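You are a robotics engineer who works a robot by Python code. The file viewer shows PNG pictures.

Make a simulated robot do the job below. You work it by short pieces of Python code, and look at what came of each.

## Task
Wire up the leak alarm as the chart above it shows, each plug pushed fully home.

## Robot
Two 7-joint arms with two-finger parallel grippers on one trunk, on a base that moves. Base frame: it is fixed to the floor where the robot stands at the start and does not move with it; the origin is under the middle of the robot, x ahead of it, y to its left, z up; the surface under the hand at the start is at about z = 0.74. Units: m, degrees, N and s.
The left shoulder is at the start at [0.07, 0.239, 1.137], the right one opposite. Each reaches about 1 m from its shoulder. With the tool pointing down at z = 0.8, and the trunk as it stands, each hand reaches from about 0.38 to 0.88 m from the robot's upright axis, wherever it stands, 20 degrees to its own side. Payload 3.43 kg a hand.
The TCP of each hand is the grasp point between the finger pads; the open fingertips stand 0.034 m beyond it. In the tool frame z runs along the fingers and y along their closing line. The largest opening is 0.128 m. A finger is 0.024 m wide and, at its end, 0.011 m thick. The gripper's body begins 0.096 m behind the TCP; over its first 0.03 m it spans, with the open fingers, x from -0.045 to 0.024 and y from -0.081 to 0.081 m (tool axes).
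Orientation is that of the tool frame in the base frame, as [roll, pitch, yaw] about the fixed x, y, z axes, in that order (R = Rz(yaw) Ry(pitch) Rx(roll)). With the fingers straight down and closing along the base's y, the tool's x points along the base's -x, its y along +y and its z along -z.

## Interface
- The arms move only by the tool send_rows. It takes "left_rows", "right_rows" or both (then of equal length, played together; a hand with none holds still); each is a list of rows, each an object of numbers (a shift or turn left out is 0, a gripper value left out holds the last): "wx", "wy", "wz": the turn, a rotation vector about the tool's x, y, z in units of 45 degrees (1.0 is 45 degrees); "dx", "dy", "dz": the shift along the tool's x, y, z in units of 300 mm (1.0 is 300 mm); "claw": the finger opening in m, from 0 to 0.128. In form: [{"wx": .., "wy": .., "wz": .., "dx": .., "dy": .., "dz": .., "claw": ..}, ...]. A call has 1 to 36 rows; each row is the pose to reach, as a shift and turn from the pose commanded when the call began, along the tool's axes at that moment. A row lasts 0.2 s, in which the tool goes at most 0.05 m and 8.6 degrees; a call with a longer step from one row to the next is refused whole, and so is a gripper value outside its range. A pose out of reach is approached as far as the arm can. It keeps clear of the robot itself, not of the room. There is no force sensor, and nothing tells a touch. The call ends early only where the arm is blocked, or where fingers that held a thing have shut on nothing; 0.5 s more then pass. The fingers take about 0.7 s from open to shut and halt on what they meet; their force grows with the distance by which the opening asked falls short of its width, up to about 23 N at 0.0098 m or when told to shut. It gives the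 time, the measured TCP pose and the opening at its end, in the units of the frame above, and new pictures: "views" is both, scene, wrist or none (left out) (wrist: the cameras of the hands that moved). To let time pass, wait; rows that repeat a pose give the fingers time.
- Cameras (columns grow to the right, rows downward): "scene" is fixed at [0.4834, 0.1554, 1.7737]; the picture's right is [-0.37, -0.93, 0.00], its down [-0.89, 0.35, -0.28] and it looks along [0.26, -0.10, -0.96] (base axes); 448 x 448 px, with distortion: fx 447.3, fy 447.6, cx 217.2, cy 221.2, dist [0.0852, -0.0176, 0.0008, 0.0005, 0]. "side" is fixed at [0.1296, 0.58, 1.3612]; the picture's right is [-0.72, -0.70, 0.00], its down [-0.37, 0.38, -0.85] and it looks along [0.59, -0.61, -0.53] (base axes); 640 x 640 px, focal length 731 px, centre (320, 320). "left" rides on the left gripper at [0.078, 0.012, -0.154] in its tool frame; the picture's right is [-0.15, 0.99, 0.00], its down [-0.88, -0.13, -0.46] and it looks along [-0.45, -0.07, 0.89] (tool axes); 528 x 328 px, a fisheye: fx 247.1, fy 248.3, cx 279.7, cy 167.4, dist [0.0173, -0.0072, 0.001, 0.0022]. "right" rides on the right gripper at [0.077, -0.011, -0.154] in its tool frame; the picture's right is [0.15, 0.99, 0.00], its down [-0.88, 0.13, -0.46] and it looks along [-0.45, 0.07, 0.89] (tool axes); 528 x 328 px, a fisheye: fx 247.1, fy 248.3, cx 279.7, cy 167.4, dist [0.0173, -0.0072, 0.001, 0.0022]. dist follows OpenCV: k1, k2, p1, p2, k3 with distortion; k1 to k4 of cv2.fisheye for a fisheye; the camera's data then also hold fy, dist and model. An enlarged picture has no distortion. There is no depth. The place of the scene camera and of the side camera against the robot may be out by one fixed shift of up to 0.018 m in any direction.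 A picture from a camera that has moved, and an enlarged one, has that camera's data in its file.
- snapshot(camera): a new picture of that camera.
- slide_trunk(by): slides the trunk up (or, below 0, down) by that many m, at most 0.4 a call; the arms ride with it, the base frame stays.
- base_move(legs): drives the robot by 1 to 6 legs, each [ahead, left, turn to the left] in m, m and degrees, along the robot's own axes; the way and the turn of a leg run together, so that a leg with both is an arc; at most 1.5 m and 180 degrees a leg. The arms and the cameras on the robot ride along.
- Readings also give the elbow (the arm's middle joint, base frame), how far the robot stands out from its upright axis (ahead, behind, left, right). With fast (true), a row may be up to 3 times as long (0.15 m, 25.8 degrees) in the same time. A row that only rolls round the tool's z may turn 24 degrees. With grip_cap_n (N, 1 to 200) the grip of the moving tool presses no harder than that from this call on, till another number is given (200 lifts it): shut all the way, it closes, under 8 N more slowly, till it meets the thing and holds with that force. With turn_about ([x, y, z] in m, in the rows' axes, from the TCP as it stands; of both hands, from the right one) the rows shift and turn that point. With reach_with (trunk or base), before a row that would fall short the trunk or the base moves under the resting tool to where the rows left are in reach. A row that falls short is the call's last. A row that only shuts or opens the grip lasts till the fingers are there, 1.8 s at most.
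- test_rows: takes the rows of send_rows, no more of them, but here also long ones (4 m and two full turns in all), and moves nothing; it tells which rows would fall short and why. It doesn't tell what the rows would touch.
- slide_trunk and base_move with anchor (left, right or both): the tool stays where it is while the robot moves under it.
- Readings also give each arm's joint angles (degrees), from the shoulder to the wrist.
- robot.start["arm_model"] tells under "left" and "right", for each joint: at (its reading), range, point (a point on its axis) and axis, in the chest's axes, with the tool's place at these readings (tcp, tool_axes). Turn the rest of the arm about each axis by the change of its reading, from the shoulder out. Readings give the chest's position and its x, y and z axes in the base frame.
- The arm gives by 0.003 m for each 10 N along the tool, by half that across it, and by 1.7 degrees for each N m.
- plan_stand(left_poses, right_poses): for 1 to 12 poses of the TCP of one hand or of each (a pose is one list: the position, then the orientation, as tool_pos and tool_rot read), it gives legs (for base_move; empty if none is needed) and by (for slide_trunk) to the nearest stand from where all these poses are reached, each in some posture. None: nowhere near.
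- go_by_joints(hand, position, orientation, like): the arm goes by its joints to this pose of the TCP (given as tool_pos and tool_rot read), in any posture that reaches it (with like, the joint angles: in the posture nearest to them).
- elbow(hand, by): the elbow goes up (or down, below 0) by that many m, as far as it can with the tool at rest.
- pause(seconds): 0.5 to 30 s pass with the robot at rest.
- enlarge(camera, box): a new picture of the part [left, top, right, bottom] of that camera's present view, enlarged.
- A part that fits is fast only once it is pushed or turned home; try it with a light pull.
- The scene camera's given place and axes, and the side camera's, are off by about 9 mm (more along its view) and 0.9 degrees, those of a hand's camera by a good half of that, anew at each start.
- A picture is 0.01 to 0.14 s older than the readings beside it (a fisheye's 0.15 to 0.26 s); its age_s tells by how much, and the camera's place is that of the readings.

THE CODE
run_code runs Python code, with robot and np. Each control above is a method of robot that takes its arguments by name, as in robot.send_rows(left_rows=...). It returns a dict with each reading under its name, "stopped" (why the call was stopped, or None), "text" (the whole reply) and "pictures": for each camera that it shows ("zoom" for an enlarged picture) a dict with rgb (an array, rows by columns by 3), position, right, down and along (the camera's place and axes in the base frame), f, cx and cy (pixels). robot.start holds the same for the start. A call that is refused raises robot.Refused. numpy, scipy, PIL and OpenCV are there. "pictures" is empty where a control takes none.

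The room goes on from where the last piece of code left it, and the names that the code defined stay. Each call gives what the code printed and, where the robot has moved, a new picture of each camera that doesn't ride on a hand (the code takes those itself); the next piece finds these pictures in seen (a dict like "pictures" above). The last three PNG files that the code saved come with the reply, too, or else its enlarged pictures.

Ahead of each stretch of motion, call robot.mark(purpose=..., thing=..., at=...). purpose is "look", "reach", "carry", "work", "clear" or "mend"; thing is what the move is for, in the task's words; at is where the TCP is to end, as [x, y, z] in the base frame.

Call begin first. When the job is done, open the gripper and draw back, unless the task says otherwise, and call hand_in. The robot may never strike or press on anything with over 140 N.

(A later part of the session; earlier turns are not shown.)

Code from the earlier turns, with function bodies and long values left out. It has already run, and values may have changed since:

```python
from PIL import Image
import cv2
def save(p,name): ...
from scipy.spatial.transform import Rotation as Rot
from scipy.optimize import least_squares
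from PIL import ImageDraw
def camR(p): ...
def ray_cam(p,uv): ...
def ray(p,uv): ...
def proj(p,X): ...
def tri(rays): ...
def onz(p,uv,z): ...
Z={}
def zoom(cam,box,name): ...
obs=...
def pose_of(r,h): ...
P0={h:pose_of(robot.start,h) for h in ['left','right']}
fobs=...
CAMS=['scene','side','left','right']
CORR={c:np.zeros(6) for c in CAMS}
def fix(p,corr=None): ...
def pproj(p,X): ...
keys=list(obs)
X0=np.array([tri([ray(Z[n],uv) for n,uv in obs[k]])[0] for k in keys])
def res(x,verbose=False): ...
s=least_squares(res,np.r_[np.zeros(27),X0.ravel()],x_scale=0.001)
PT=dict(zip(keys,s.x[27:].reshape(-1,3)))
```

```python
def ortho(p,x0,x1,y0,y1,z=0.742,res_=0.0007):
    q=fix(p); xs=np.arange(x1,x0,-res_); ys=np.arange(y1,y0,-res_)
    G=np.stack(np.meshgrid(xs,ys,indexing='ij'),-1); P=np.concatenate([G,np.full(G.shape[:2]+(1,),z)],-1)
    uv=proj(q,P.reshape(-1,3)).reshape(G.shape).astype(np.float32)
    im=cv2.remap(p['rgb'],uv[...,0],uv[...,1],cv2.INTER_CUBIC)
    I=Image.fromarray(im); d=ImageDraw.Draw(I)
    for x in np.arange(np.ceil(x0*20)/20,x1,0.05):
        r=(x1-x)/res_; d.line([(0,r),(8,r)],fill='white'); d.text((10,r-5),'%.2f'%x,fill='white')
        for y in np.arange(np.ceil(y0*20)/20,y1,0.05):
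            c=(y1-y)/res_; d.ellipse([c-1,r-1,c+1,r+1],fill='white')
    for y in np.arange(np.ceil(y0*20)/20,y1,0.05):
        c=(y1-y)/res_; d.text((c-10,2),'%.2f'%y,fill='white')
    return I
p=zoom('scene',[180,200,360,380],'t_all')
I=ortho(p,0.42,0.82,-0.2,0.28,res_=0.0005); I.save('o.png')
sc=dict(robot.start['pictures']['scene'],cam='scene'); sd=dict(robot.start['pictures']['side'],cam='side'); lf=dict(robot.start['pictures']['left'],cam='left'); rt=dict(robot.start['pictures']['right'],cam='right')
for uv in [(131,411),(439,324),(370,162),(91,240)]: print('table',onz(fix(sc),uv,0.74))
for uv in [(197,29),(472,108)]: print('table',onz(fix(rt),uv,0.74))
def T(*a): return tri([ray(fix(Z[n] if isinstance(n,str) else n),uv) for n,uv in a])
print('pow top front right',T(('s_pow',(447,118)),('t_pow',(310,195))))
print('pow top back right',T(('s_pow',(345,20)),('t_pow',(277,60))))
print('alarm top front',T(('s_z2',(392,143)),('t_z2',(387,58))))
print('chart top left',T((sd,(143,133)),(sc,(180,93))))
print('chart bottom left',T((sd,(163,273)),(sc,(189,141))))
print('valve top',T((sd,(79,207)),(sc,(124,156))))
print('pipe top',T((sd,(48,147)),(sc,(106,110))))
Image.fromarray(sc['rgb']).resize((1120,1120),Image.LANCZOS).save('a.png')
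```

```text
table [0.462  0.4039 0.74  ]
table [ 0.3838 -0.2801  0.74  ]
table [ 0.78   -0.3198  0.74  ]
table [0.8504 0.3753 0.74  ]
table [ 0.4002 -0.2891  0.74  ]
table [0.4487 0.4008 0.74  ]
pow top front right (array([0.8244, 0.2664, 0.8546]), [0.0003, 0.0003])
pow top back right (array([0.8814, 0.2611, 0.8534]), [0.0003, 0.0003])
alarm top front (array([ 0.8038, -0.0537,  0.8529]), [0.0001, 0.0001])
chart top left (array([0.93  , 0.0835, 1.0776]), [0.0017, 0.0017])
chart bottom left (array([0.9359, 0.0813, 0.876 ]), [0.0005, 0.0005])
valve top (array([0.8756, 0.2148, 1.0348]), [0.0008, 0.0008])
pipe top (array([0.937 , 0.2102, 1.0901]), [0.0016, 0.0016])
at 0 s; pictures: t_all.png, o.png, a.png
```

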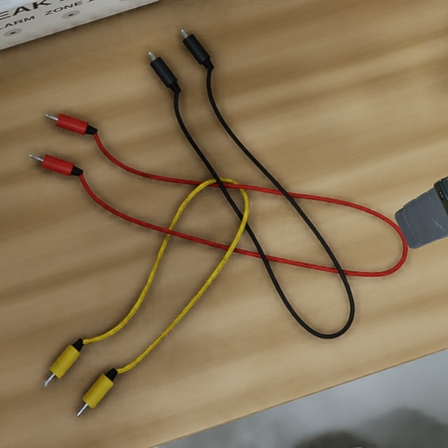

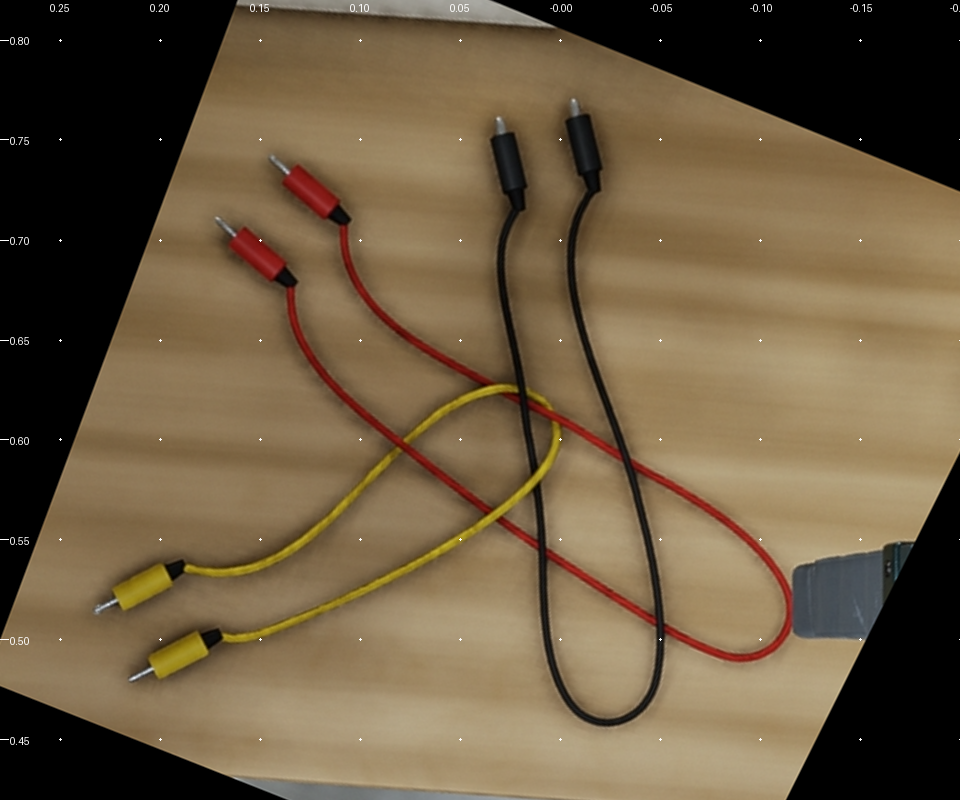

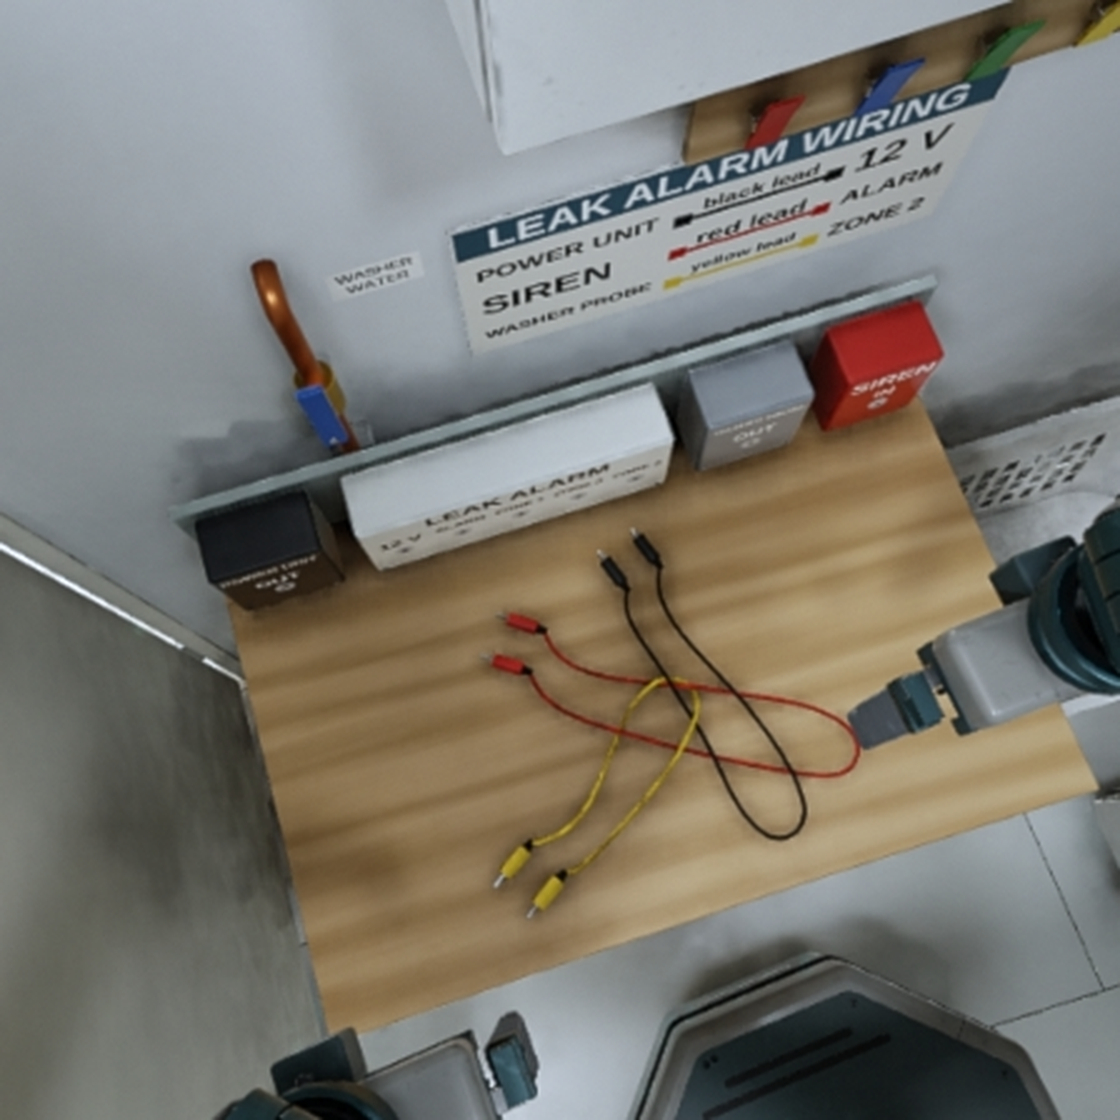

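```python
for uv in [(331,8),(332,60),(333,150)]: print('floor line L',onz(fix(lf),uv,0.0))
for uv in [(419,33),(411,77)]: print('floor line R',onz(fix(rt),uv,0.0))
S_=np.array([PT[k] for k in ['pow','v12','alarm','z2','z3','probe','siren']])
c=np.polyfit(S_[:,1],S_[:,0],1); YAW=-np.degrees(np.arctan(c[0])); print(YAW, S_[:,0]-np.polyval(c,S_[:,1]))
Nn=np.array([np.cos(np.radians(YAW)),np.sin(np.radians(YAW)),0]); Ln=np.array([-Nn[1],Nn[0],0])
def onplane(p,uv,P,n):
    o,d=ray(p,uv); return o+d*((P-o)@n)/(d@n)
for uv in [(0,210),(97,270)]: print('corner',onplane(fix(sc),uv,np.array([0.935,0.08,1]),Nn))
for uv in [(202,61),(178,0),(275,62)]: print('cab',onplane(fix(sc),uv,np.array([0.935,0.08,1]),Nn), ray(fix(sc),uv))
for k in ['B1','B2','R1','R2','Y1','Y2']:
    d=PT[k+'tip']-PT[k+'end']; print(k,np.linalg.norm(d),np.degrees(np.arctan2(d[1],d[0])))
f=lambda n,uv: onz(fix(Z[n]),uv,0.747)
print('red dia',np.linalg.norm(f('t_red',(203,149.5))-f('t_red',(193,178))),'pin',np.linalg.norm(f('t_red',(198,163.7))-PT['R1tip']),'body',np.linalg.norm(f('t_red',(198,163.7))-f('t_red',(266,186))))
print('blk dia',np.linalg.norm(f('t_z2',(223,337))-f('t_z2',(247,321))),'pin',np.linalg.norm(f('t_z2',(235,329))-PT['B1tip']),'body',np.linalg.norm(f('t_z2',(235,329))-f('t_z2',(274,382))))
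zoom('side',[275,360,335,405],'a')
zoom('side',[330,0,640,130],'b')
zoom('left',[330,0,528,130],'c')
```

```text
floor line L [0.1593 0.6095 0.    ]
floor line L [0.4287 0.5815 0.    ]
floor line L [0.927  0.5459 0.    ]
floor line R [0.1633 0.6019 0.    ]
floor line R [0.4152 0.6096 0.    ]
-4.099905141271719 [ 0.0001 -0.0002  0.     -0.      0.0001  0.0001 -0.0001]
corner [0.967  0.526  0.8143]
corner [0.9676 0.5343 0.0328]
cab [0.9318 0.0359 1.1378] (array([0.4981, 0.1636, 1.7705]), array([ 0.5578, -0.1642, -0.8136]))
cab [0.9336 0.0602 1.2761] (array([0.4981, 0.1636, 1.7705]), array([ 0.653 , -0.1551, -0.7413]))
cab [ 0.9224 -0.0952  1.0751] (array([0.4981, 0.1636, 1.7705]), array([ 0.4965, -0.3028, -0.8135]))
B1 0.04758778617598012 12.685279399854847
B2 0.047224139611843616 13.310898530367693
R1 0.05159258025359322 50.654068731964294
R2 0.051482559137404516 50.37918171503412
Y1 0.05099323117686718 117.44114168366723
Y2 0.05145208150952047 116.79643772110477
red dia 0.01202605335610736 pin 0.013272145639478544 body 0.02818011338240559
blk dia 0.012380244971494226 pin 0.008904762194729977 body 0.028229191277850108
at 0 s; pictures: a.png, b.png, c.png
```

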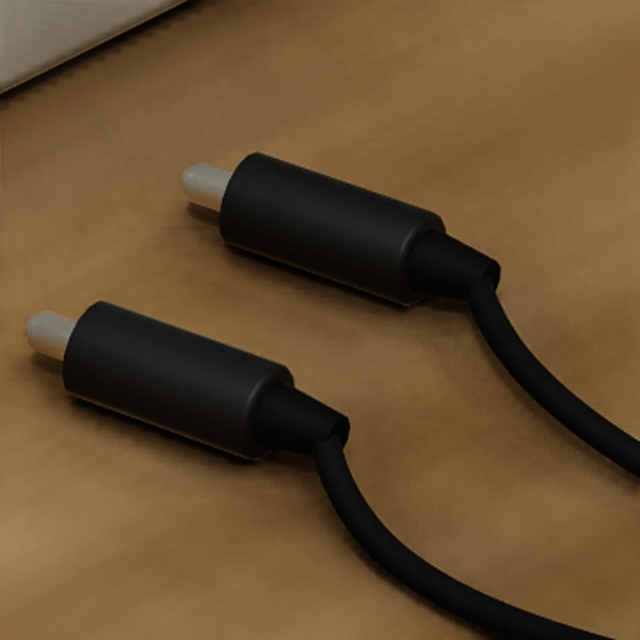

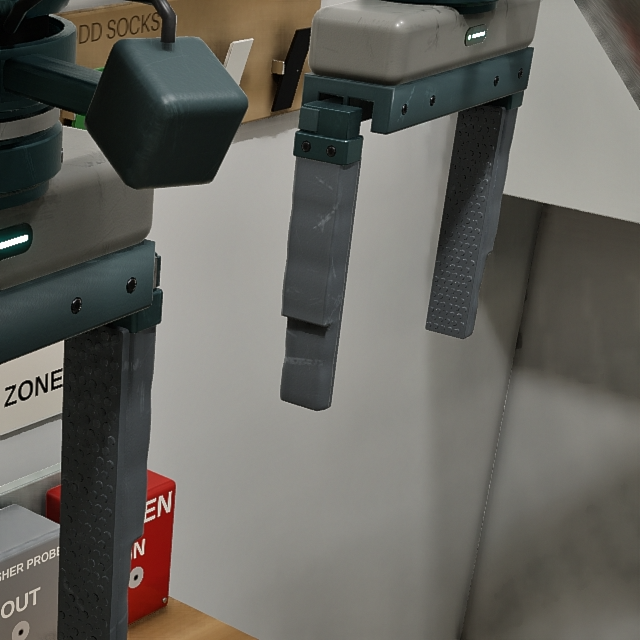

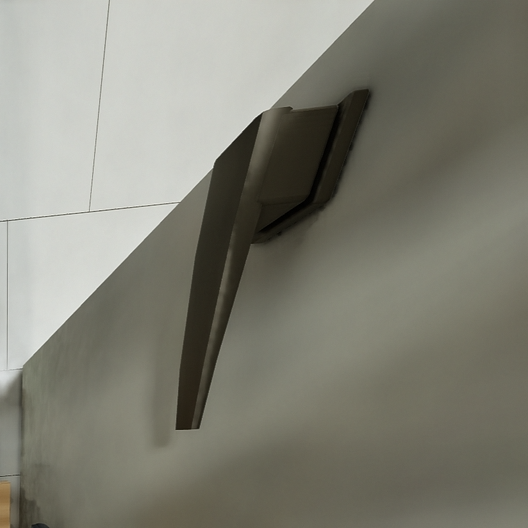

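```python
from scipy.spatial.transform import Slerp
from scipy.interpolate import PchipInterpolator
CMD={h:(P0[h][0].copy(),Rot.from_euler('xyz',[180,0,180],degrees=True).as_matrix()) for h in P0}
UP=np.array([0,0,1.])
def avec(yaw): return np.array([np.cos(np.radians(yaw)),np.sin(np.radians(yaw)),0])
def Rtool(yaw,tilt=12):
    a=avec(yaw);t=np.radians(tilt); z=-UP*np.cos(t)+a*np.sin(t); x=-a*np.cos(t)-UP*np.sin(t)
    return np.array([x,np.cross(z,x),z]).T
def eul(R): return Rot.from_matrix(R).as_euler('xyz',degrees=True)
def mkrows(h,poses):
    p0,R0=CMD[h]; rows=[]
    for p,R,c in poses:
        d=R0.T@(p-p0)/0.3; w=np.degrees(Rot.from_matrix(R0.T@R).as_rotvec())/45
        r=dict(dx=d[0],dy=d[1],dz=d[2],wx=w[0],wy=w[1],wz=w[2]); r={k:float(v) for k,v in r.items()}
        if c is not None: r['claw']=float(c)
        rows.append(r)
    return rows
def path(h,wps,step=0.04,astep=7.5,claw=None,nmin=2):
    P=[CMD[h][0]]+[np.array(w[0],float) for w in wps]; Rs=[CMD[h][1]]+[w[1] for w in wps]
    L=[0]
    for i in range(1,len(P)):
        L.append(L[-1]+max(np.linalg.norm(P[i]-P[i-1])/step,np.degrees(Rot.from_matrix(Rs[i-1].T@Rs[i]).magnitude())/astep,1e-3))
    L=np.array(L); f=PchipInterpolator(L,np.array(P)); sl=Slerp(L,Rot.from_matrix(Rs))
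    n=max(nmin,int(np.ceil(L[-1])))
    while True:
        v=np.ones(n); 
        if n>=4: v[0]=.5; v[-1]=.35; v[-2]=.7
        u=np.r_[0,np.cumsum(v)]/v.sum()*L[-1]; u=np.clip(u,0,L[-1]); u[-1]=L[-1]
        pp=f(u); rr=sl(u)
        if np.linalg.norm(np.diff(pp,axis=0),axis=1).max()<=min(step*1.2,0.049) and np.degrees((rr[:-1].inv()*rr[1:]).magnitude()).max()<=8.4: break
        n+=1
    cl=[None]*n if claw is None else list(np.interp(np.arange(1,n+1),[0,max(1,n*0.7)],claw))
    return [(pp[i+1],rr[i+1].as_matrix(),cl[i]) for i in range(n)]
LOG=[]
def send(h,poses,**kw):
    r=robot.send_rows(**{h+'_rows':mkrows(h,poses)},**kw)
    CMD[h]=(poses[-1][0].copy(),poses[-1][1].copy()); report(h,r); return r
def report(h,r):
    global LAST
    LAST=r; p,R=pose_of(r,h); LOG.append((h,CMD[h],(p,R)))
    print('t',r['time'],'stopped',r['stopped'],'cmd',CMD[h][0],'read-cmd mm',(p-CMD[h][0])*1000,'rot',np.degrees(Rot.from_matrix(R@CMD[h][1].T).as_rotvec()).round(2),'w',r[h+'_gripper_width'])
    print('  joints',r[h+'_joint angles'],'elbow',r[h+'_elbow'],'out',r['stands out'],'chest',r['chest position'])
AM=robot.start['arm_model']
def fk(h,q,chest=None):
    m=AM[h]; Tm=np.eye(4); pts=[]
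    for i in range(7):
        a=np.array(m['axis'][i]);a/=np.linalg.norm(a);pt=np.array(m['point'][i]); pts.append((Tm@np.r_[pt,1])[:3])
        R=Rot.from_rotvec(a*np.radians(q[i]-m['at'][i])).as_matrix(); A=np.eye(4);A[:3,:3]=R;A[:3,3]=pt-R@pt; Tm=Tm@A
    C=np.array(robot.start['chest axes']).T; c=np.array(robot.start['chest position']) if chest is None else np.array(chest)
    return c+C@(Tm@np.r_[m['tcp'],1])[:3],C@Tm[:3,:3]@np.array(m['tool_axes']).T,c+np.array(pts)@C.T
def ik(h,p,R,q0):
    q=np.array(q0,float)
    def e(q):
        a,b,_=fk(h,q); return np.r_[a-p,0.3*Rot.from_matrix(b@R.T).as_rotvec()]
    for it in range(30):
        e0=e(q)
        if np.linalg.norm(e0)<1e-5: break
        J=np.array([(e(q+0.01*np.eye(7)[i])-e0)/0.01 for i in range(7)]).T
        dq=-J.T@np.linalg.solve(J@J.T+1e-8*np.eye(6),e0); q+=dq*min(1,10/np.abs(dq).max())
    return q,np.linalg.norm(e(q))
PIN={'B':0.009,'R':0.0133,'Y':0.0133}
def grasp_pose(k,tip=None,end=None,tilt=12):
    tip=PT[k+'tip'] if tip is None else tip; end=PT[k+'end'] if end is None else end
    d=tip-end; yaw=np.degrees(np.arctan2(d[1],d[0])); a=avec(yaw)
    p=tip-a*(PIN[k[0]]+0.0235); p[2]=0.747+0.0303
    return p,Rtool(yaw,tilt),yaw
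def sock_pose(s,gap): return PT[s]-Nn*(0.0235+gap)+UP*0.0303,Rtool(YAW)
def simseq(h,wl,q):
    keep=CMD[h]
    for name,(p,R) in wl:
        ym=-9
        for pp,RR,_ in path(h,[(p,R)]):
            q,e=ik(h,pp,RR,q); ym=max(ym,abs(fk(h,q)[2][3][1]))
        CMD[h]=(p,R); print(name,q.round(0),round(e,4),'elbow',fk(h,q)[2][3],round(ym,3))
    CMD[h]=keep
simseq('left',[('R1',grasp_pose('R1')[:2]),('alarm',sock_pose('alarm',0)),('B1',grasp_pose('B1')[:2]),('v12',sock_pose('v12',0)),('Y2',grasp_pose('Y2')[:2]),('z2',sock_pose('z2',0)),('B2',grasp_pose('B2')[:2]),('pow',sock_pose('pow',0))],AM['left']['at'])
wl=[('R2',grasp_pose('R2')[:2]),('siren',sock_pose('siren',0)),('Y1',grasp_pose('Y1')[:2]),('probe',sock_pose('probe',0))]
simseq('right',wl,AM['right']['at'])
g=grasp_pose('R1')
r=robot.test_rows(left_rows=mkrows('left',[(g[0],g[1],None),(*sock_pose('alarm',0),None),(*grasp_pose('B1')[:2],None),(*sock_pose('v12',0),None),(*grasp_pose('Y2')[:2],None),(*sock_pose('z2',0),None),(*grasp_pose('B2')[:2],None),(*sock_pose('pow',0),None)]));print(r)
r=robot.test_rows(right_rows=mkrows('right',[(*w[1],None) for w in wl]));print(r)
```

```text
R1 [-71. 183.  22.  75. 129. -41. 101.] 0.0 elbow [0.4837 0.2043 1.2486] 0.502
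alarm [-76. 170.  39.  64. 121. -46.  36.] 0.0 elbow [0.4886 0.2967 1.2158] 0.297
B1 [-74. 185.  32.  71. 121. -41.  71.] 0.0 elbow [0.4872 0.1863 1.2258] 0.283
v12 [-76. 164.  39.  65. 121. -46.  31.] 0.0 elbow [0.4818 0.3346 1.2143] 0.335
Y2 [-57. 191.   7. 114. 148. -18. 160.] 0.0 elbow [0.4416 0.1566 1.337 ] 0.333
z2 [-78. 180.  42.  59. 120. -50.  43.] 0.0 elbow [0.4944 0.2196 1.2022] 0.222
B2 [-77. 187.  36.  64. 121. -46.  71.] 0.0 elbow [0.488  0.1643 1.2034] 0.203
pow [-78. 155.  42.  61. 120. -49.  20.] 0.0 elbow [0.463  0.4024 1.1965] 0.402
R2 [  83.   -3. -100.   62.  -96.   67. -163.] 0.0 elbow [ 0.4915 -0.182   1.0773] 0.414
siren [  88.   33. -101.   75.  -98.   70. -132.] 0.0 elbow [ 0.4454 -0.4479  1.1175] 0.448
Y1 [  82.   -5. -100.   78.  -89.   69. -215.] 0.0 elbow [ 0.4892 -0.1687  1.0754] 0.447
probe [  88.   20. -102.   70.  -98.   71. -124.] 0.0 elbow [ 0.4827 -0.3576  1.1169] 0.358
{'stopped': None, 'text': 'left hand would fall short: row 1, 2, 3, 4, 5, 6, 7, 8 (row 1: joint 1, 2 at its end (1 is at the shoulder); short by 0.204 m and 22.0 degrees; another posture of the arm reaches the last pose; with reach_with the robot looks for a place from which the rows are in reach)', 'left hand would fall short': 'row 1, 2, 3, 4, 5, 6, 7, 8 (row 1: joint 1, 2 at its end (1 is at the shoulder); short by 0.204 m and 22.0 degrees; another posture of the arm reaches the last pose; with reach_with the robot looks for a place from which the rows are in reach)', 'pictures': {}}
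{'stopped': None, 'text': 'right hand would fall short: row 3, 4 (row 3: joint 7 at its end (1 is at the shoulder); short by 0.215 m and 51.0 degrees; another posture of the arm reaches the last pose; with reach_with the robot looks for a place from which the rows are in reach)', 'right hand would fall short': 'row 3, 4 (row 3: joint 7 at its end (1 is at the shoulder); short by 0.215 m and 51.0 degrees; another posture of the arm reaches the last pose; with reach_with the robot looks for a place from which the rows are in reach)', 'pictures': {}}
at 0 s; pictures: scene, side
```

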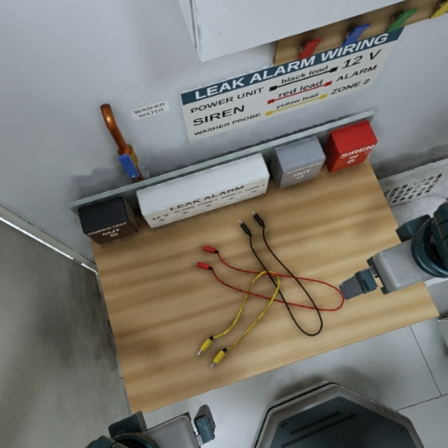

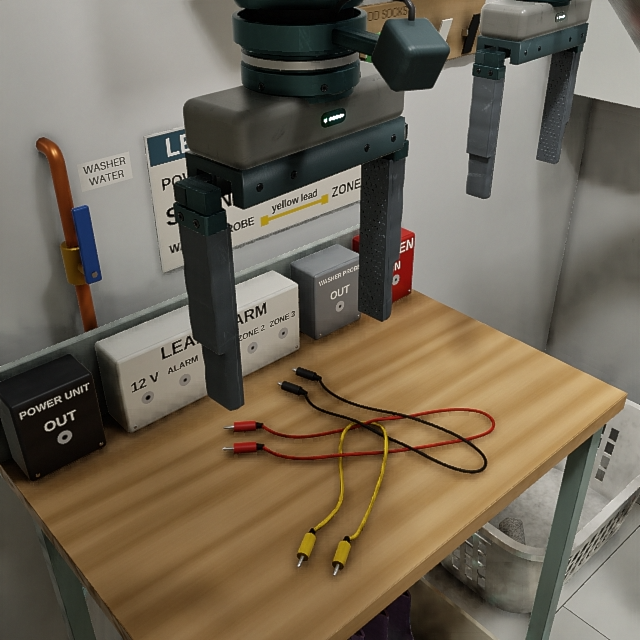

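```python
for uv in [(107,2),(117,86)]: print('cab floor L',onz(fix(lf),uv,0.0),onz(fix(lf),uv,0.1))
for uv in [(192,15),(182,21),(45,15)]: print('cab R',onz(fix(rt),uv,0.0),onz(fix(rt),uv,0.1),onz(fix(rt),uv,0.8))
for uv in [(121,25),(122,42)]: print('wall R',onz(fix(rt),uv,0.0))
for uv in [(139,30),(179,54),(228,45),(260,5)]: print('base',onz(fix(lf),uv,0.05),onz(fix(lf),uv,0.2))
for uv in [(175,89),(293,72)]: print('leg',onz(fix(lf),uv,0.0))
for uv in [(580,150),(565,280),(585,100)]: print('corner side',onplane(fix(sd),uv,np.array([0.935,0.08,1]),Nn))
zoom('left',[0,0,200,200],'a')
zoom('right',[0,0,220,220],'b')
zoom('side',[500,0,640,200],'c')
allp=[grasp_pose(k)[:2] for k in ['R1','B1','Y2','R2','B2','Y1']]+[sock_pose(s,0) for s in ['alarm','v12','z2','siren','pow','probe']]
print(robot.plan_stand(left_poses=[list(map(float,np.r_[p,eul(R)])) for p,R in allp]))
```

```text
cab floor L [-0.1878 -0.5817  0.    ] [-0.1458 -0.5118  0.1   ]
cab floor L [ 0.3218 -0.6323  0.    ] [ 0.324  -0.5585  0.1   ]
cab R [ 0.2818 -0.5757  0.    ] [ 0.2937 -0.5389  0.1   ] [ 0.3773 -0.2816  0.8   ]
cab R [ 0.3137 -0.6271  0.    ] [ 0.3231 -0.5862  0.1   ] [ 0.3889 -0.3004  0.8   ]
cab R [ 0.1711 -1.7096  0.    ] [ 0.1918 -1.5829  0.1   ] [ 0.3368 -0.6965  0.8   ]
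wall R [ 0.3204 -1.0077  0.    ]
wall R [ 0.4184 -0.9939  0.    ]
base [ 0.0692 -0.3718  0.05  ] [ 0.1034 -0.2883  0.2   ]
base [ 0.2619 -0.1734  0.05  ] [ 0.2726 -0.1141  0.2   ]
base [0.2776 0.083  0.05  ] [0.2864 0.111  0.2   ]
base [0.1114 0.266  0.05  ] [0.1404 0.2718 0.2   ]
leg [ 0.4369 -0.2611  0.    ]
leg [0.4675 0.375  0.    ]
corner side [ 0.8562 -1.0199  0.7968]
corner side [ 0.8528 -1.067   0.4364]
corner side [ 0.8575 -1.0011  0.9152]
{'stopped': None, 'text': 'legs: [[0.075, -0.15, 0.0], [0.0, 0.0, -15.0]]\nby: 0.0', 'legs': [[0.075, -0.15, 0.0], [0.0, 0.0, -15.0]], 'by': 0.0, 'pictures': {}}
at 0 s; pictures: scene, side, a.png, b.png, c.png
```

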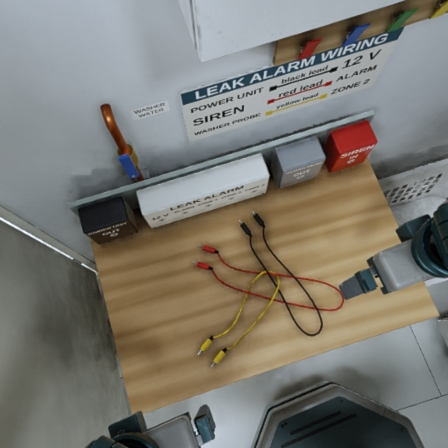

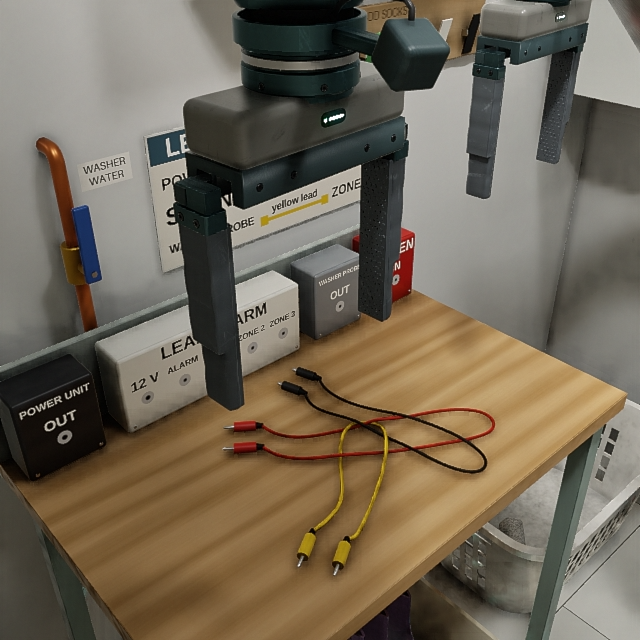

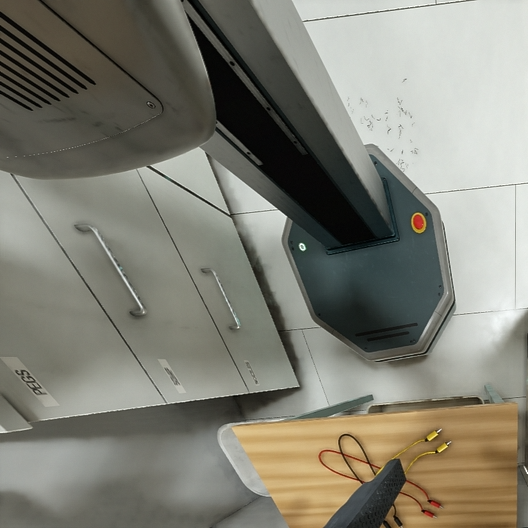

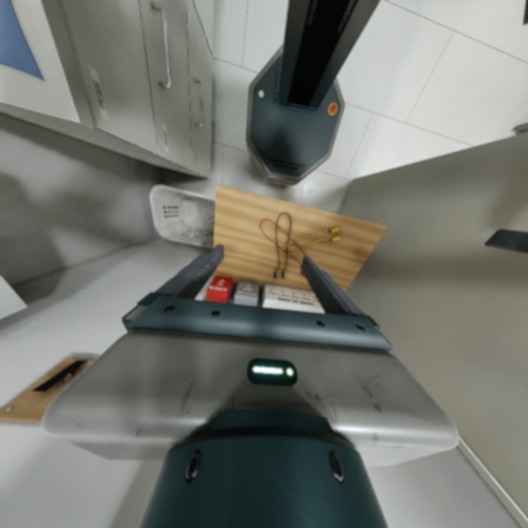

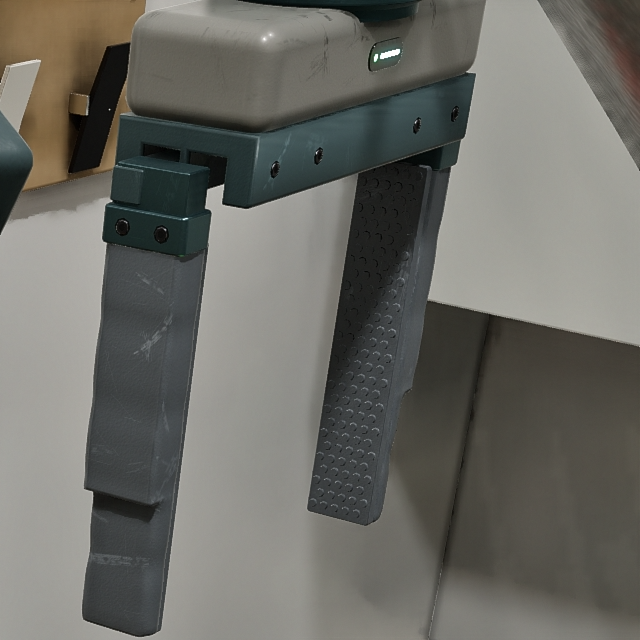

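```python
A_=fix(Z['a']);B_=fix(Z['b']);C_=fix(Z['c'])
print('drawer floor corner',tri([ray(A_,(299,387)),ray(B_,(205,179))]))
print('drawer top corner',tri([ray(A_,(28,421)),ray(B_,(94,126))]))
print('slab',tri([ray(A_,(32,429)),ray(B_,(92,128))]))
print('handle',tri([ray(A_,(143,310)),ray(B_,(170,86))]))
print('white corner',ray(B_,(27,305)),onplane(B_,(27,305),np.array([0.935,0.08,1]),Nn))
o,d1=ray(C_,(430,298));_,d2=ray(C_,(640,345)); n=np.cross(d1,d2)
print(onplane(B_,(27,305),o,n),onplane(B_,(0,275),o,n))
zoom('right',[20,0,130,110],'d')
zoom('right',[0,150,110,260],'e')
zoom('side',[520,0,640,120],'f')
```

```text
drawer floor corner (array([ 0.3259, -0.6427, -0.0244]), [0.0021, 0.0021])
drawer top corner (array([ 0.3246, -0.5428,  0.8466]), [0.0033, 0.0033])
slab (array([ 0.3354, -0.537 ,  0.8558]), [0.0009, 0.0009])
handle (array([ 0.1078, -0.4999,  0.5778]), [0.0024, 0.0024])
white corner (array([ 0.4324, -0.1119,  1.2617]), array([ 0.4611, -0.82  , -0.3391])) [ 0.866  -0.8829  0.9429]
[ 0.8009 -0.7671  0.9907] [ 0.6989 -0.7715  0.9867]
at 0 s; pictures: d.png, e.png, f.png
```

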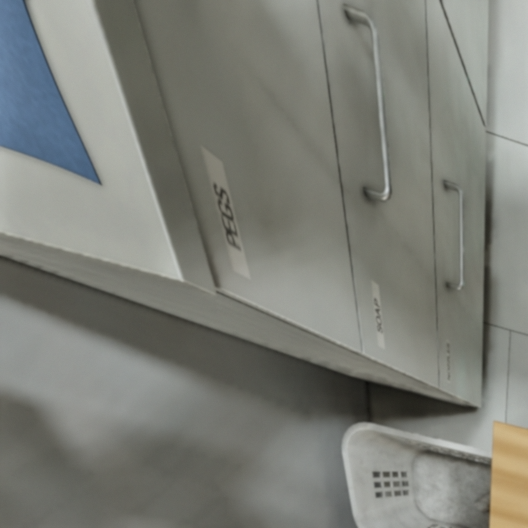

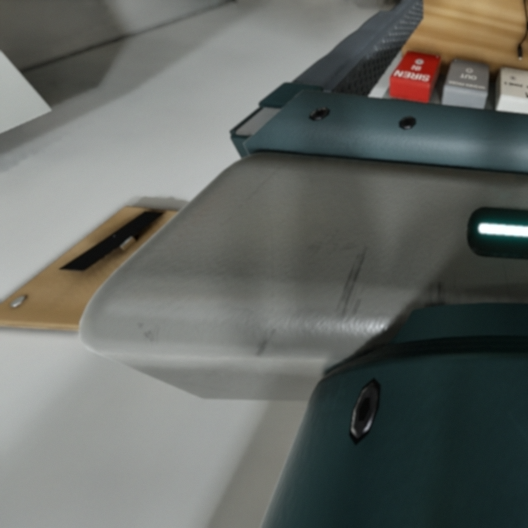

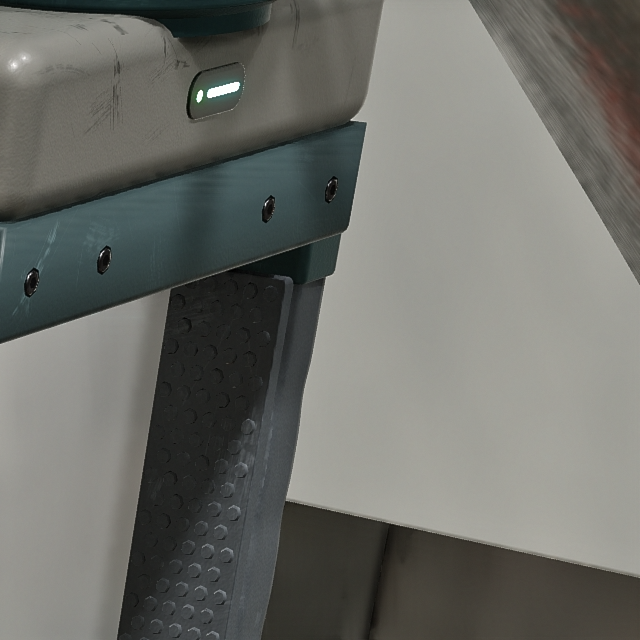

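```python
import time
def rodr(a,t):
    K=np.array([[0,-a[2],a[1]],[a[2],0,-a[0]],[-a[1],a[0],0]]); return np.eye(3)+np.sin(t)*K+(1-np.cos(t))*K@K
MM={h:dict(ax=np.array([np.array(a)/np.linalg.norm(a) for a in AM[h]['axis']]),pt=np.array(AM[h]['point']),at=np.array(AM[h]['at']),rg=np.array(AM[h]['range']),tcp=np.array(AM[h]['tcp']),R=np.array(AM[h]['tool_axes']).T) for h in AM}
def fkc(h,q):
    m=MM[h];R=np.eye(3);t=np.zeros(3);A=[];P=[]
    for i in range(7):
        A.append(R@m['ax'][i]);P.append(R@m['pt'][i]+t)
        Ri=rodr(m['ax'][i],np.radians(q[i]-m['at'][i])); t=t+R@(m['pt'][i]-Ri@m['pt'][i]); R=R@Ri
    p=R@m['tcp']+t;A=np.array(A);P=np.array(P)
    return p,R@m['R'],P,np.r_[np.cross(A,p-P).T,0.3*A.T]*np.pi/180
def ikc(h,p,R,q,n=40):
    q=np.array(q,float);rg=MM[h]['rg']
    for it in range(n):
        a,b,P,J=fkc(h,q); e=np.r_[a-p,0.3*cv2.Rodrigues(b@R.T)[0].ravel()]
        Ji=J.T@np.linalg.inv(J@J.T+1e-8*np.eye(6))
        g=np.clip(30-(q-rg[:,0]),0,None)-np.clip(30-(rg[:,1]-q),0,None)
        dq=-Ji@e+((np.eye(7)-Ji@J)@g*0.4 if it<n-4 else 0); q+=dq*min(1,12/max(1e-9,np.abs(dq).max()))
    a,b,P,J=fkc(h,q)
    return q,np.linalg.norm(a-p),P,np.linalg.svd(J*180/np.pi)[1][-1]
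names=['R1','B1','Y2','R2','B2','Y1','alarm','v12','z2','siren','pow','probe']
def stand(bx,by,hd,dz,verbose=False):
    C=Rot.from_euler('z',hd,degrees=True).as_matrix(); c=np.array([bx,by,1.137+dz]); ms=[];sv=[];ey=[]
    for nme,(p,R) in zip(names,allp):
        q,e,P,s=ikc('left',C.T@(p-c),C.T@R,MM['left']['at'],25)
        rg=MM['left']['rg']; m=np.minimum(q-rg[:,0],rg[:,1]-q).min() if e<1e-3 else -99
        el=c+C@P[3]; ms.append(m);sv.append(s);ey.append(el[1]+0.072*el[0])
        if verbose: print(nme,q.round(0),round(m),el,round(s,3))
    re=C@np.array([0.419,-0.425,0])+c
    return round(min(ms)),names[int(np.argmin(ms))],round(min(sv),3),round(0.615-0.083-max(ey),3),round(re[1]-0.07,2)
t0=time.time()
for hd in [-45,-55,-65]:
  for bx,by in [(0,0),(-0.06,0),(0,-0.06),(-0.06,-0.06)]:
    for dz in [0,-0.12]:
        print(hd,bx,by,dz,stand(bx,by,hd,dz))
print(time.time()-t0)
```

```text
-45 0 0 0 (-40, 'Y2', np.float64(0.042), np.float64(0.06), np.float64(-0.67))
-45 0 0 -0.12 (-24, 'Y2', np.float64(0.048), np.float64(0.044), np.float64(-0.67))
-45 -0.06 0 0 (-31, 'Y2', np.float64(0.028), np.float64(0.079), np.float64(-0.67))
-45 -0.06 0 -0.12 (-3, 'Y2', np.float64(0.043), np.float64(0.068), np.float64(-0.67))
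-45 0 -0.06 0 (-31, 'Y2', np.float64(0.081), np.float64(0.107), np.float64(-0.73))
-45 0 -0.06 -0.12 (-17, 'Y2', np.float64(0.073), np.float64(0.091), np.float64(-0.73))
-45 -0.06 -0.06 0 (-22, 'Y2', np.float64(0.04), np.float64(0.129), np.float64(-0.73))
-45 -0.06 -0.06 -0.12 (0, 'Y2', np.float64(0.049), np.float64(0.117), np.float64(-0.73))
-55 0 0 0 (-39, 'Y2', np.float64(0.069), np.float64(0.092), np.float64(-0.66))
-55 0 0 -0.12 (-24, 'Y2', np.float64(0.062), np.float64(0.066), np.float64(-0.66))
-55 -0.06 0 0 (-29, 'Y2', np.float64(0.028), np.float64(0.116), np.float64(-0.66))
-55 -0.06 0 -0.12 (-1, 'Y2', np.float64(0.063), np.float64(0.096), np.float64(-0.66))
-55 0 -0.06 0 (-25, 'Y2', np.float64(0.075), np.float64(0.128), np.float64(-0.72))
-55 0 -0.06 -0.12 (-12, 'Y2', np.float64(0.077), np.float64(0.113), np.float64(-0.72))
-55 -0.06 -0.06 0 (-19, 'Y2', np.float64(0.049), np.float64(0.161), np.float64(-0.72))
-55 -0.06 -0.06 -0.12 (0, 'Y2', np.float64(0.073), np.float64(0.144), np.float64(-0.72))
-65 0 0 0 (-14, 'Y1', np.float64(0.074), np.float64(0.083), np.float64(-0.63))
-65 0 0 -0.12 (-71, 'Y1', np.float64(0.09), np.float64(0.087), np.float64(-0.63))
-65 -0.06 0 0 (-17, 'Y1', np.float64(0.073), np.float64(0.094), np.float64(-0.63))
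-65 -0.06 0 -0.12 (-78, 'Y1', np.float64(0.083), np.float64(0.118), np.float64(-0.63))
-65 0 -0.06 0 (-98, 'Y1', np.float64(0.072), np.float64(0.155), np.float64(-0.69))
-65 0 -0.06 -0.12 (-77, 'Y1', np.float64(0.102), np.float64(0.137), np.float64(-0.69))
-65 -0.06 -0.06 0 (-101, 'Y1', np.float64(0.073), np.float64(0.183), np.float64(-0.69))
-65 -0.06 -0.06 -0.12 (-83, 'Y1', np.float64(0.084), np.float64(0.169), np.float64(-0.69))
2.5872254371643066
at 0 s; pictures: none, as the robot has not moved
```

```python
for a in [(0,-0.04,-50,0),(-0.03,-0.05,-50,-0.15),(-0.03,-0.05,-50,-0.25)]:
    print(a,stand(*a,True))
```

```text
R1 [-12. 108. -31. 114.  78. -51. 129.] 30 [0.5739 0.2878 1.2497] 0.091
B1 [-31. 109.  -7. 114.  74. -49. 102.] 30 [0.5992 0.251  1.235 ] 0.078
Y2 [ 31. 112. -81. 141.  69. -57. 205.] -33 [0.4996 0.3739 1.2503] 0.096
R2 [ -1. 110. -44. 119.  74. -49. 132.] 25 [0.5564 0.3071 1.2617] 0.091
B2 [-42. 117.   0. 112.  78. -44. 106.] 24 [0.6173 0.192  1.2575] 0.083
Y1 [ 27. 113. -77. 135.  74. -53. 198.] -26 [0.4997 0.367  1.2673] 0.094
alarm [ 17. 107. -52. 103.  89. -46.  53.] 40 [0.5384 0.3388 1.2399] 0.088
v12 [ 25. 109. -64. 100.  94. -43.  43.] 38 [0.5191 0.3566 1.2475] 0.083
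z2 [-16. 102. -12. 106.  82. -55.  68.] 38 [0.5813 0.2922 1.2107] 0.054
siren [-64. 139.  29.  90.  99. -47.  85.] 2 [ 0.6332 -0.0013  1.2569] 0.09
pow [ 42. 112. -83.  89. 106. -42.  20.] 35 [0.485  0.3901 1.2382] 0.084
probe [-53. 126.  17. 101.  92. -44.  84.] 13 [0.6318 0.1082 1.2696] 0.085
(0, -0.04, -50, 0) (-33, 'Y2', np.float64(0.054), np.float64(0.107), np.float64(-0.7))
R1 [  9. 118. -35. 111.  97. -63. 112.] 29 [0.4922 0.3031 1.1717] 0.113
B1 [ -3. 114. -17. 112.  93. -62.  84.] 32 [0.5235 0.2775 1.1504] 0.093
Y2 [  4. 143. -59. 140. 108. -35. 173.] -1 [0.4082 0.2371 1.3122] 0.075
R2 [ 20. 119. -45. 117.  94. -63. 113.] 27 [0.4644 0.3327 1.1719] 0.12
B2 [-15. 117.  -7. 110.  96. -59.  87.] 30 [0.5415 0.2363 1.1643] 0.104
Y1 [  5. 140. -60. 133. 112. -39. 166.] 6 [0.4126 0.2519 1.3004] 0.087
alarm [ 30. 111. -44.  97.  99. -68.  41.] 36 [0.4782 0.3506 1.114 ] 0.107
v12 [ 37. 113. -53.  94. 101. -66.  33.] 34 [0.4574 0.3685 1.1154] 0.116
z2 [  3. 107. -13. 101.  95. -71.  55.] 40 [0.5264 0.2982 1.1096] 0.07
siren [-52. 135.  34.  87. 107. -63.  73.] 12 [0.5885 0.039  1.1607] 0.109
pow [ 49. 116. -66.  82. 105. -67.  15.] 31 [0.4295 0.3947 1.1012] 0.113
probe [-38. 121.  22.  97. 101. -65.  69.] 26 [0.5779 0.157  1.1534] 0.112
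(-0.03, -0.05, -50, -0.15) (-1, 'Y2', np.float64(0.07), np.float64(0.106), np.float64(-0.71))
R1 [ 19. 119. -29. 108. 102. -79. 107.] 28 [0.466  0.3262 1.0791] 0.114
B1 [  6. 117. -13. 109. 102. -73.  78.] 30 [0.4985 0.2901 1.0786] 0.104
Y2 [ 26. 146. -51. 136. 119. -64. 166.] 1 [0.311  0.3231 1.201 ] 0.133
R2 [ 30. 120. -38. 114. 101. -81. 107.] 27 [0.4371 0.3574 1.0705] 0.124
B2 [ -5. 118.  -2. 107. 103. -73.  81.] 29 [0.5192 0.2582 1.0815] 0.111
Y1 [ 27. 143. -53. 130. 119. -67. 163.] 4 [0.3262 0.3328 1.1861] 0.14
alarm [ 33. 111. -31.  93. 100. -84.  38.] 31 [0.4733 0.3534 1.0181] 0.092
v12 [ 40. 113. -40.  89. 101. -83.  31.] 32 [0.4523 0.3713 1.0187] 0.104
z2 [  5. 112.  -5.  97. 103. -80.  51.] 35 [0.5119 0.2936 1.0503] 0.09
siren [-47. 134.  40.  82. 110. -76.  69.] 13 [0.5762 0.0527 1.0867] 0.117
pow [ 50. 116. -51.  78. 103. -83.  14.] 31 [0.4271 0.394  1.0082] 0.106
probe [-31. 122.  28.  93. 106. -77.  65.] 25 [0.5627 0.1667 1.0794] 0.121
(-0.03, -0.05, -50, -0.25) (1, 'Y2', np.float64(0.09), np.float64(0.107), np.float64(-0.71))
at 0 s; pictures: none, as the robot has not moved
```

```python
def seqsim(bx,by,hd,q0,first):
    C=Rot.from_euler('z',hd,degrees=True).as_matrix(); c=np.array([bx,by,1.137]); rg=MM['left']['rg']
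    q,e,P,s=ikc('left',C.T@(first[0]-c),C.T@first[1],q0,40); print('first',q.round(0),e,c+C@P[3])
    qa=MM['left']['at']; p0=c+C@fkc('left',qa)[0]; u=(first[0]-p0)/np.linalg.norm(first[0]-p0)
    for t in np.linspace(0,1,9):
        p,R,P,_=fkc('left',qa+t*(q-qa)); p=c+C@p; print('  ',p,'z',(C@R)[:,2].round(2),'elbow',c+C@P[3],'wrist',c+C@P[5],'dev',np.linalg.norm(np.cross(p-p0,u)).round(3))
    qf=q.copy(); keep=CMD['left']; CMD['left']=first
    for nme in ['R1','alarm','B1','v12','Y2','z2','R2','siren','B2','pow','Y1','probe']:
        p,R=allp[names.index(nme)]
        for pp,RR,_ in path('left',[(p,R)]): q,e,P,s=ikc('left',C.T@(pp-c),C.T@RR,q,5)
        CMD['left']=(p,R); print(nme,q.round(0),round(np.minimum(q-rg[:,0],rg[:,1]-q).min()),c+C@P[3],round(s,3))
    CMD['left']=keep; return qf
g=grasp_pose('R1'); first=(g[0]+[-0.03,-0.02,0.12],Rtool(35))
seqsim(0,-0.03,-55,[-12,120,-31,114,-100,50,-60],first)
seqsim(0,-0.04,-40,[140,60,-130,110,-90,50,-60],first)
seqsim(0,-0.04,-40,[140,60,130,110,-90,50,-60],first)
```

```text
first [ 22. 120. -51. 126. -94.  58. -68.] 3.554447978966673e-16 [0.5193 0.316  1.321 ]
   [ 0.4837 -0.2079  1.1226] z [ 0. -0. -1.] elbow [0.5226 0.1164 1.4491] wrist [ 0.4828 -0.207   1.3586] dev 0.0
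   [ 0.6018 -0.2499  1.1338] z [ 0.34 -0.31 -0.89] elbow [0.5216 0.1474 1.4421] wrist [ 0.5217 -0.176   1.3431] dev 0.124
   [ 0.6765 -0.2747  1.1708] z [ 0.51 -0.57 -0.65] elbow [0.5207 0.1774 1.432 ] wrist [ 0.5566 -0.1411  1.324 ] dev 0.209
   [ 0.6978 -0.2828  1.1945] z [ 0.47 -0.76 -0.45] elbow [0.5198 0.206  1.4191] wrist [ 0.5866 -0.1038  1.3008] dev 0.238
   [ 0.6802 -0.2695  1.1768] z [ 0.29 -0.86 -0.41] elbow [0.5191 0.2328 1.4035] wrist [ 0.611  -0.0656  1.2734] dev 0.212
   [ 0.6508 -0.2248  1.1134] z [ 0.09 -0.83 -0.54] elbow [0.5186 0.2575 1.3855] wrist [ 0.6293 -0.028   1.2418] dev 0.152
   [ 0.6348 -0.1418  1.0241] z [-0.03 -0.63 -0.77] elbow [0.5184 0.2797 1.3655] wrist [0.6413 0.0077 1.2066] dev 0.09
   [ 0.6467 -0.027   0.9422] z [-0.   -0.29 -0.96] elbow [0.5186 0.2993 1.3439] wrist [0.6471 0.0404 1.1684] dev 0.045
   [0.6871 0.0973 0.8973] z [ 0.17  0.12 -0.98] elbow [0.5193 0.316  1.321 ] wrist [0.6469 0.0692 1.1282] dev 0.0
R1 [  17.  107.  -58.  115. -104.   55.  -52.] 29 [0.5695 0.3026 1.2341] 0.102
alarm [  19.  112.  -63.  104.  -87.   38. -127.] 35 [0.5487 0.312  1.2722] 0.075
B1 [  15.   99.  -46.  116. -110.   60.  -82.] 28 [0.5898 0.2885 1.1834] 0.106
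v12 [  19.  115.  -70.  101.  -78.   32. -140.] 32 [0.5373 0.3162 1.2892] 0.067
Y2 [  25.  116.  -84.  142. -115.   48.   29.] 2 [0.5236 0.3337 1.2844] 0.083
z2 [  17.  102.  -45.  108.  -99.   56. -112.] 36 [0.5821 0.2935 1.2094] 0.103
R2 [  17.  111.  -64.  120. -107.   49.  -48.] 24 [0.5568 0.3069 1.2622] 0.09
siren [  51.   56.  -46.   93. -122.   98. -104.] 17 [0.6376 0.0714 0.9928] 0.149
B2 [  26.   91.  -48.  114. -111.   70.  -83.] 30 [0.6001 0.2768 1.1328] 0.117
pow [  38.  117.  -89.   90.  -65.   35. -164.] 8 [0.5007 0.3639 1.2658] 0.078
Y1 [  25.  118.  -83.  135. -108.   46.   20.] 9 [0.5174 0.3354 1.293 ] 0.082
probe [  39.   73.  -42.  104. -114.   89. -105.] 26 [0.6277 0.1952 1.0429] 0.131
first [ 114.   85. -118.  120. -101.   90.  -70.] 1.5700924586837752e-16 [0.5263 0.3844 1.1505]
   [ 0.5133 -0.0867  1.1226] z [ 0. -0. -1.] elbow [0.4669 0.2367 1.4491] wrist [ 0.5122 -0.086   1.3586] dev 0.0
   [ 0.6633 -0.0632  1.1779] z [ 0.48 -0.33 -0.81] elbow [0.4278 0.3252 1.4276] wrist [0.5501 0.0153 1.3696] dev 0.153
   [ 0.743  -0.0207  1.2481] z [ 0.71 -0.55 -0.44] elbow [0.4    0.3971 1.379 ] wrist [0.5749 0.109  1.3511] dev 0.261
   [0.7492 0.0019 1.2774] z [ 0.66 -0.74 -0.12] elbow [0.3889 0.446  1.3138] wrist [0.593  0.1764 1.3063] dev 0.288
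   [ 0.7048 -0.0094  1.2436] z [ 0.4  -0.91 -0.02] elbow [0.3966 0.4692 1.2453] wrist [0.6095 0.2065 1.2479] dev 0.232
   [ 0.6393 -0.0331  1.1512] z [ 0.06 -0.98 -0.17] elbow [0.4208 0.4682 1.1864] wrist [0.6253 0.1989 1.1923] dev 0.118
   [ 0.5924 -0.0312  1.0262] z [-0.19 -0.82 -0.53] elbow [0.456  0.4484 1.1477] wrist [0.638  0.1634 1.1516] dev 0.021
   [0.6064 0.0171 0.9196] z [-0.16 -0.41 -0.9 ] elbow [0.494  0.4175 1.1354] wrist [0.6452 0.115  1.1308] dev 0.059
   [0.6871 0.0973 0.8973] z [ 0.17  0.12 -0.98] elbow [0.5263 0.3844 1.1505] wrist [0.6469 0.0692 1.1282] dev 0.0
R1 [  99.   81. -122.  110. -107.   75.  -56.] 25 [0.5468 0.3597 1.1364] 0.135
alarm [ 101.   87. -116.  100. -102.   67. -128.] 31 [0.5209 0.3907 1.1345] 0.122
B1 [  95.   73. -118.  109. -109.   69.  -85.] 29 [0.5794 0.3096 1.1373] 0.125
v12 [ 101.   92. -115.   97. -101.   67. -136.] 32 [0.4942 0.4172 1.1276] 0.121
Y2 [  93.   99. -121.  139. -107.   84.   19.] 5 [0.4518 0.451  1.1193] 0.128
z2 [  97.   75. -114.  101. -103.   68. -114.] 33 [0.5732 0.3204 1.1431] 0.123
R2 [  94.   87. -116.  116. -110.   77.  -56.] 28 [0.5193 0.3922 1.1275] 0.138
siren [  93.   39. -110.   81.  -97.   70.  -99.] 37 [0.6319 0.0596 1.1444] 0.116
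B2 [  93.   68. -116.  106. -108.   69.  -83.] 31 [0.5969 0.2746 1.1357] 0.126
pow [ 100.   99. -113.   88.  -97.   67. -153.] 19 [0.4516 0.4511 1.1185] 0.115
Y1 [  96.  100. -121.  133. -105.   85.   12.] 11 [0.4424 0.4573 1.1162] 0.138
probe [  96.   54. -114.   94. -100.   68. -101.] 33 [0.6267 0.1763 1.1551] 0.121
first [ 143.   21.  150.  120.  -31.   10. -111.] 4.1910000110727263e-16 [0.5102 0.0663 1.4375]
   [ 0.5133 -0.0867  1.1226] z [ 0. -0. -1.] elbow [0.4669 0.2367 1.4491] wrist [ 0.5122 -0.086   1.3586] dev 0.0
   [ 0.5276 -0.1192  1.359 ] z [ 0.45 -0.68 -0.59] elbow [0.4269 0.3625 1.3951] wrist [0.4223 0.0403 1.4976] dev 0.171
   [0.4105 0.0236 1.6106] z [ 0.42 -0.84  0.33] elbow [0.4172 0.4383 1.2957] wrist [0.3104 0.223  1.5336] dev 0.4
   [0.217  0.3243 1.6645] z [-0.05 -0.34  0.94] elbow [0.4475 0.4506 1.1896] wrist [0.2279 0.4035 1.4424] dev 0.683
   [0.0992 0.609  1.4372] z [-0.53  0.4   0.75] elbow [0.5093 0.4022 1.1187] wrist [0.2236 0.5155 1.2598] dev 0.867
   [0.162  0.6991 1.075 ] z [-0.64  0.77  0.02] elbow [0.5773 0.312  1.1138] wrist [0.3121 0.5171 1.0696] dev 0.816
   [0.362  0.5655 0.8128] z [-0.41  0.65 -0.63] elbow [0.6176 0.2085 1.1822] wrist [0.4592 0.4112 0.9626] dev 0.558
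   [0.5675 0.3219 0.7678] z [-0.11  0.34 -0.93] elbow [0.5999 0.1205 1.3038] wrist [0.5944 0.2419 0.9882] dev 0.245
   [0.6871 0.0973 0.8973] z [ 0.17  0.12 -0.98] elbow [0.5102 0.0663 1.4375] wrist [0.6469 0.0692 1.1282] dev 0.0
R1 [ 124.   26.  154.  110.  -20.    5. -104.] -7 [0.5846 0.0411 1.3285] 0.121
alarm [ 138.   45.  158.  100.  -46.   16. -149.] -11 [0.5725 0.2007 1.3349] 0.088
B1 [ 123.   22.  161.  109.  -28.    1. -127.] -14 [0.5771 0.0082 1.3303] 0.107
v12 [ 143.   52.  154.   97.  -48.   19. -155.] -7 [0.5598 0.2518 1.3254] 0.089
Y2 [128.  32. 148. 139.  12. -12. -79.] -1 [0.585  0.0937 1.3367] 0.124
z2 [ 130.   33.  166.  101.  -42.   13. -140.] -19 [0.5819 0.0994 1.3426] 0.091
R2 [ 126.   27.  151.  116.  -13.   -1. -114.] -4 [0.5832 0.0525 1.3344] 0.13
siren [ 116.    3.  175.   81.   -6.   26. -143.] -28 [ 0.5224 -0.1379  1.3008] 0.117
B2 [ 122.   18.  162.  106.    0.    4. -150.] -15 [ 0.5702 -0.0249  1.3247] 0.135
pow [ 158.   63.  143.   88.  -47.   27. -170.] 2 [0.5245 0.3405 1.2938] 0.094
Y1 [129.  32. 145. 133.  12.  -5. -80.] 2 [0.5831 0.1001 1.3403] 0.129
probe [ 122.   16.  174.   94.  -23.   17. -140.] -27 [ 0.5598 -0.0442  1.3308] 0.113
at 0 s; pictures: none, as the robot has not moved
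```

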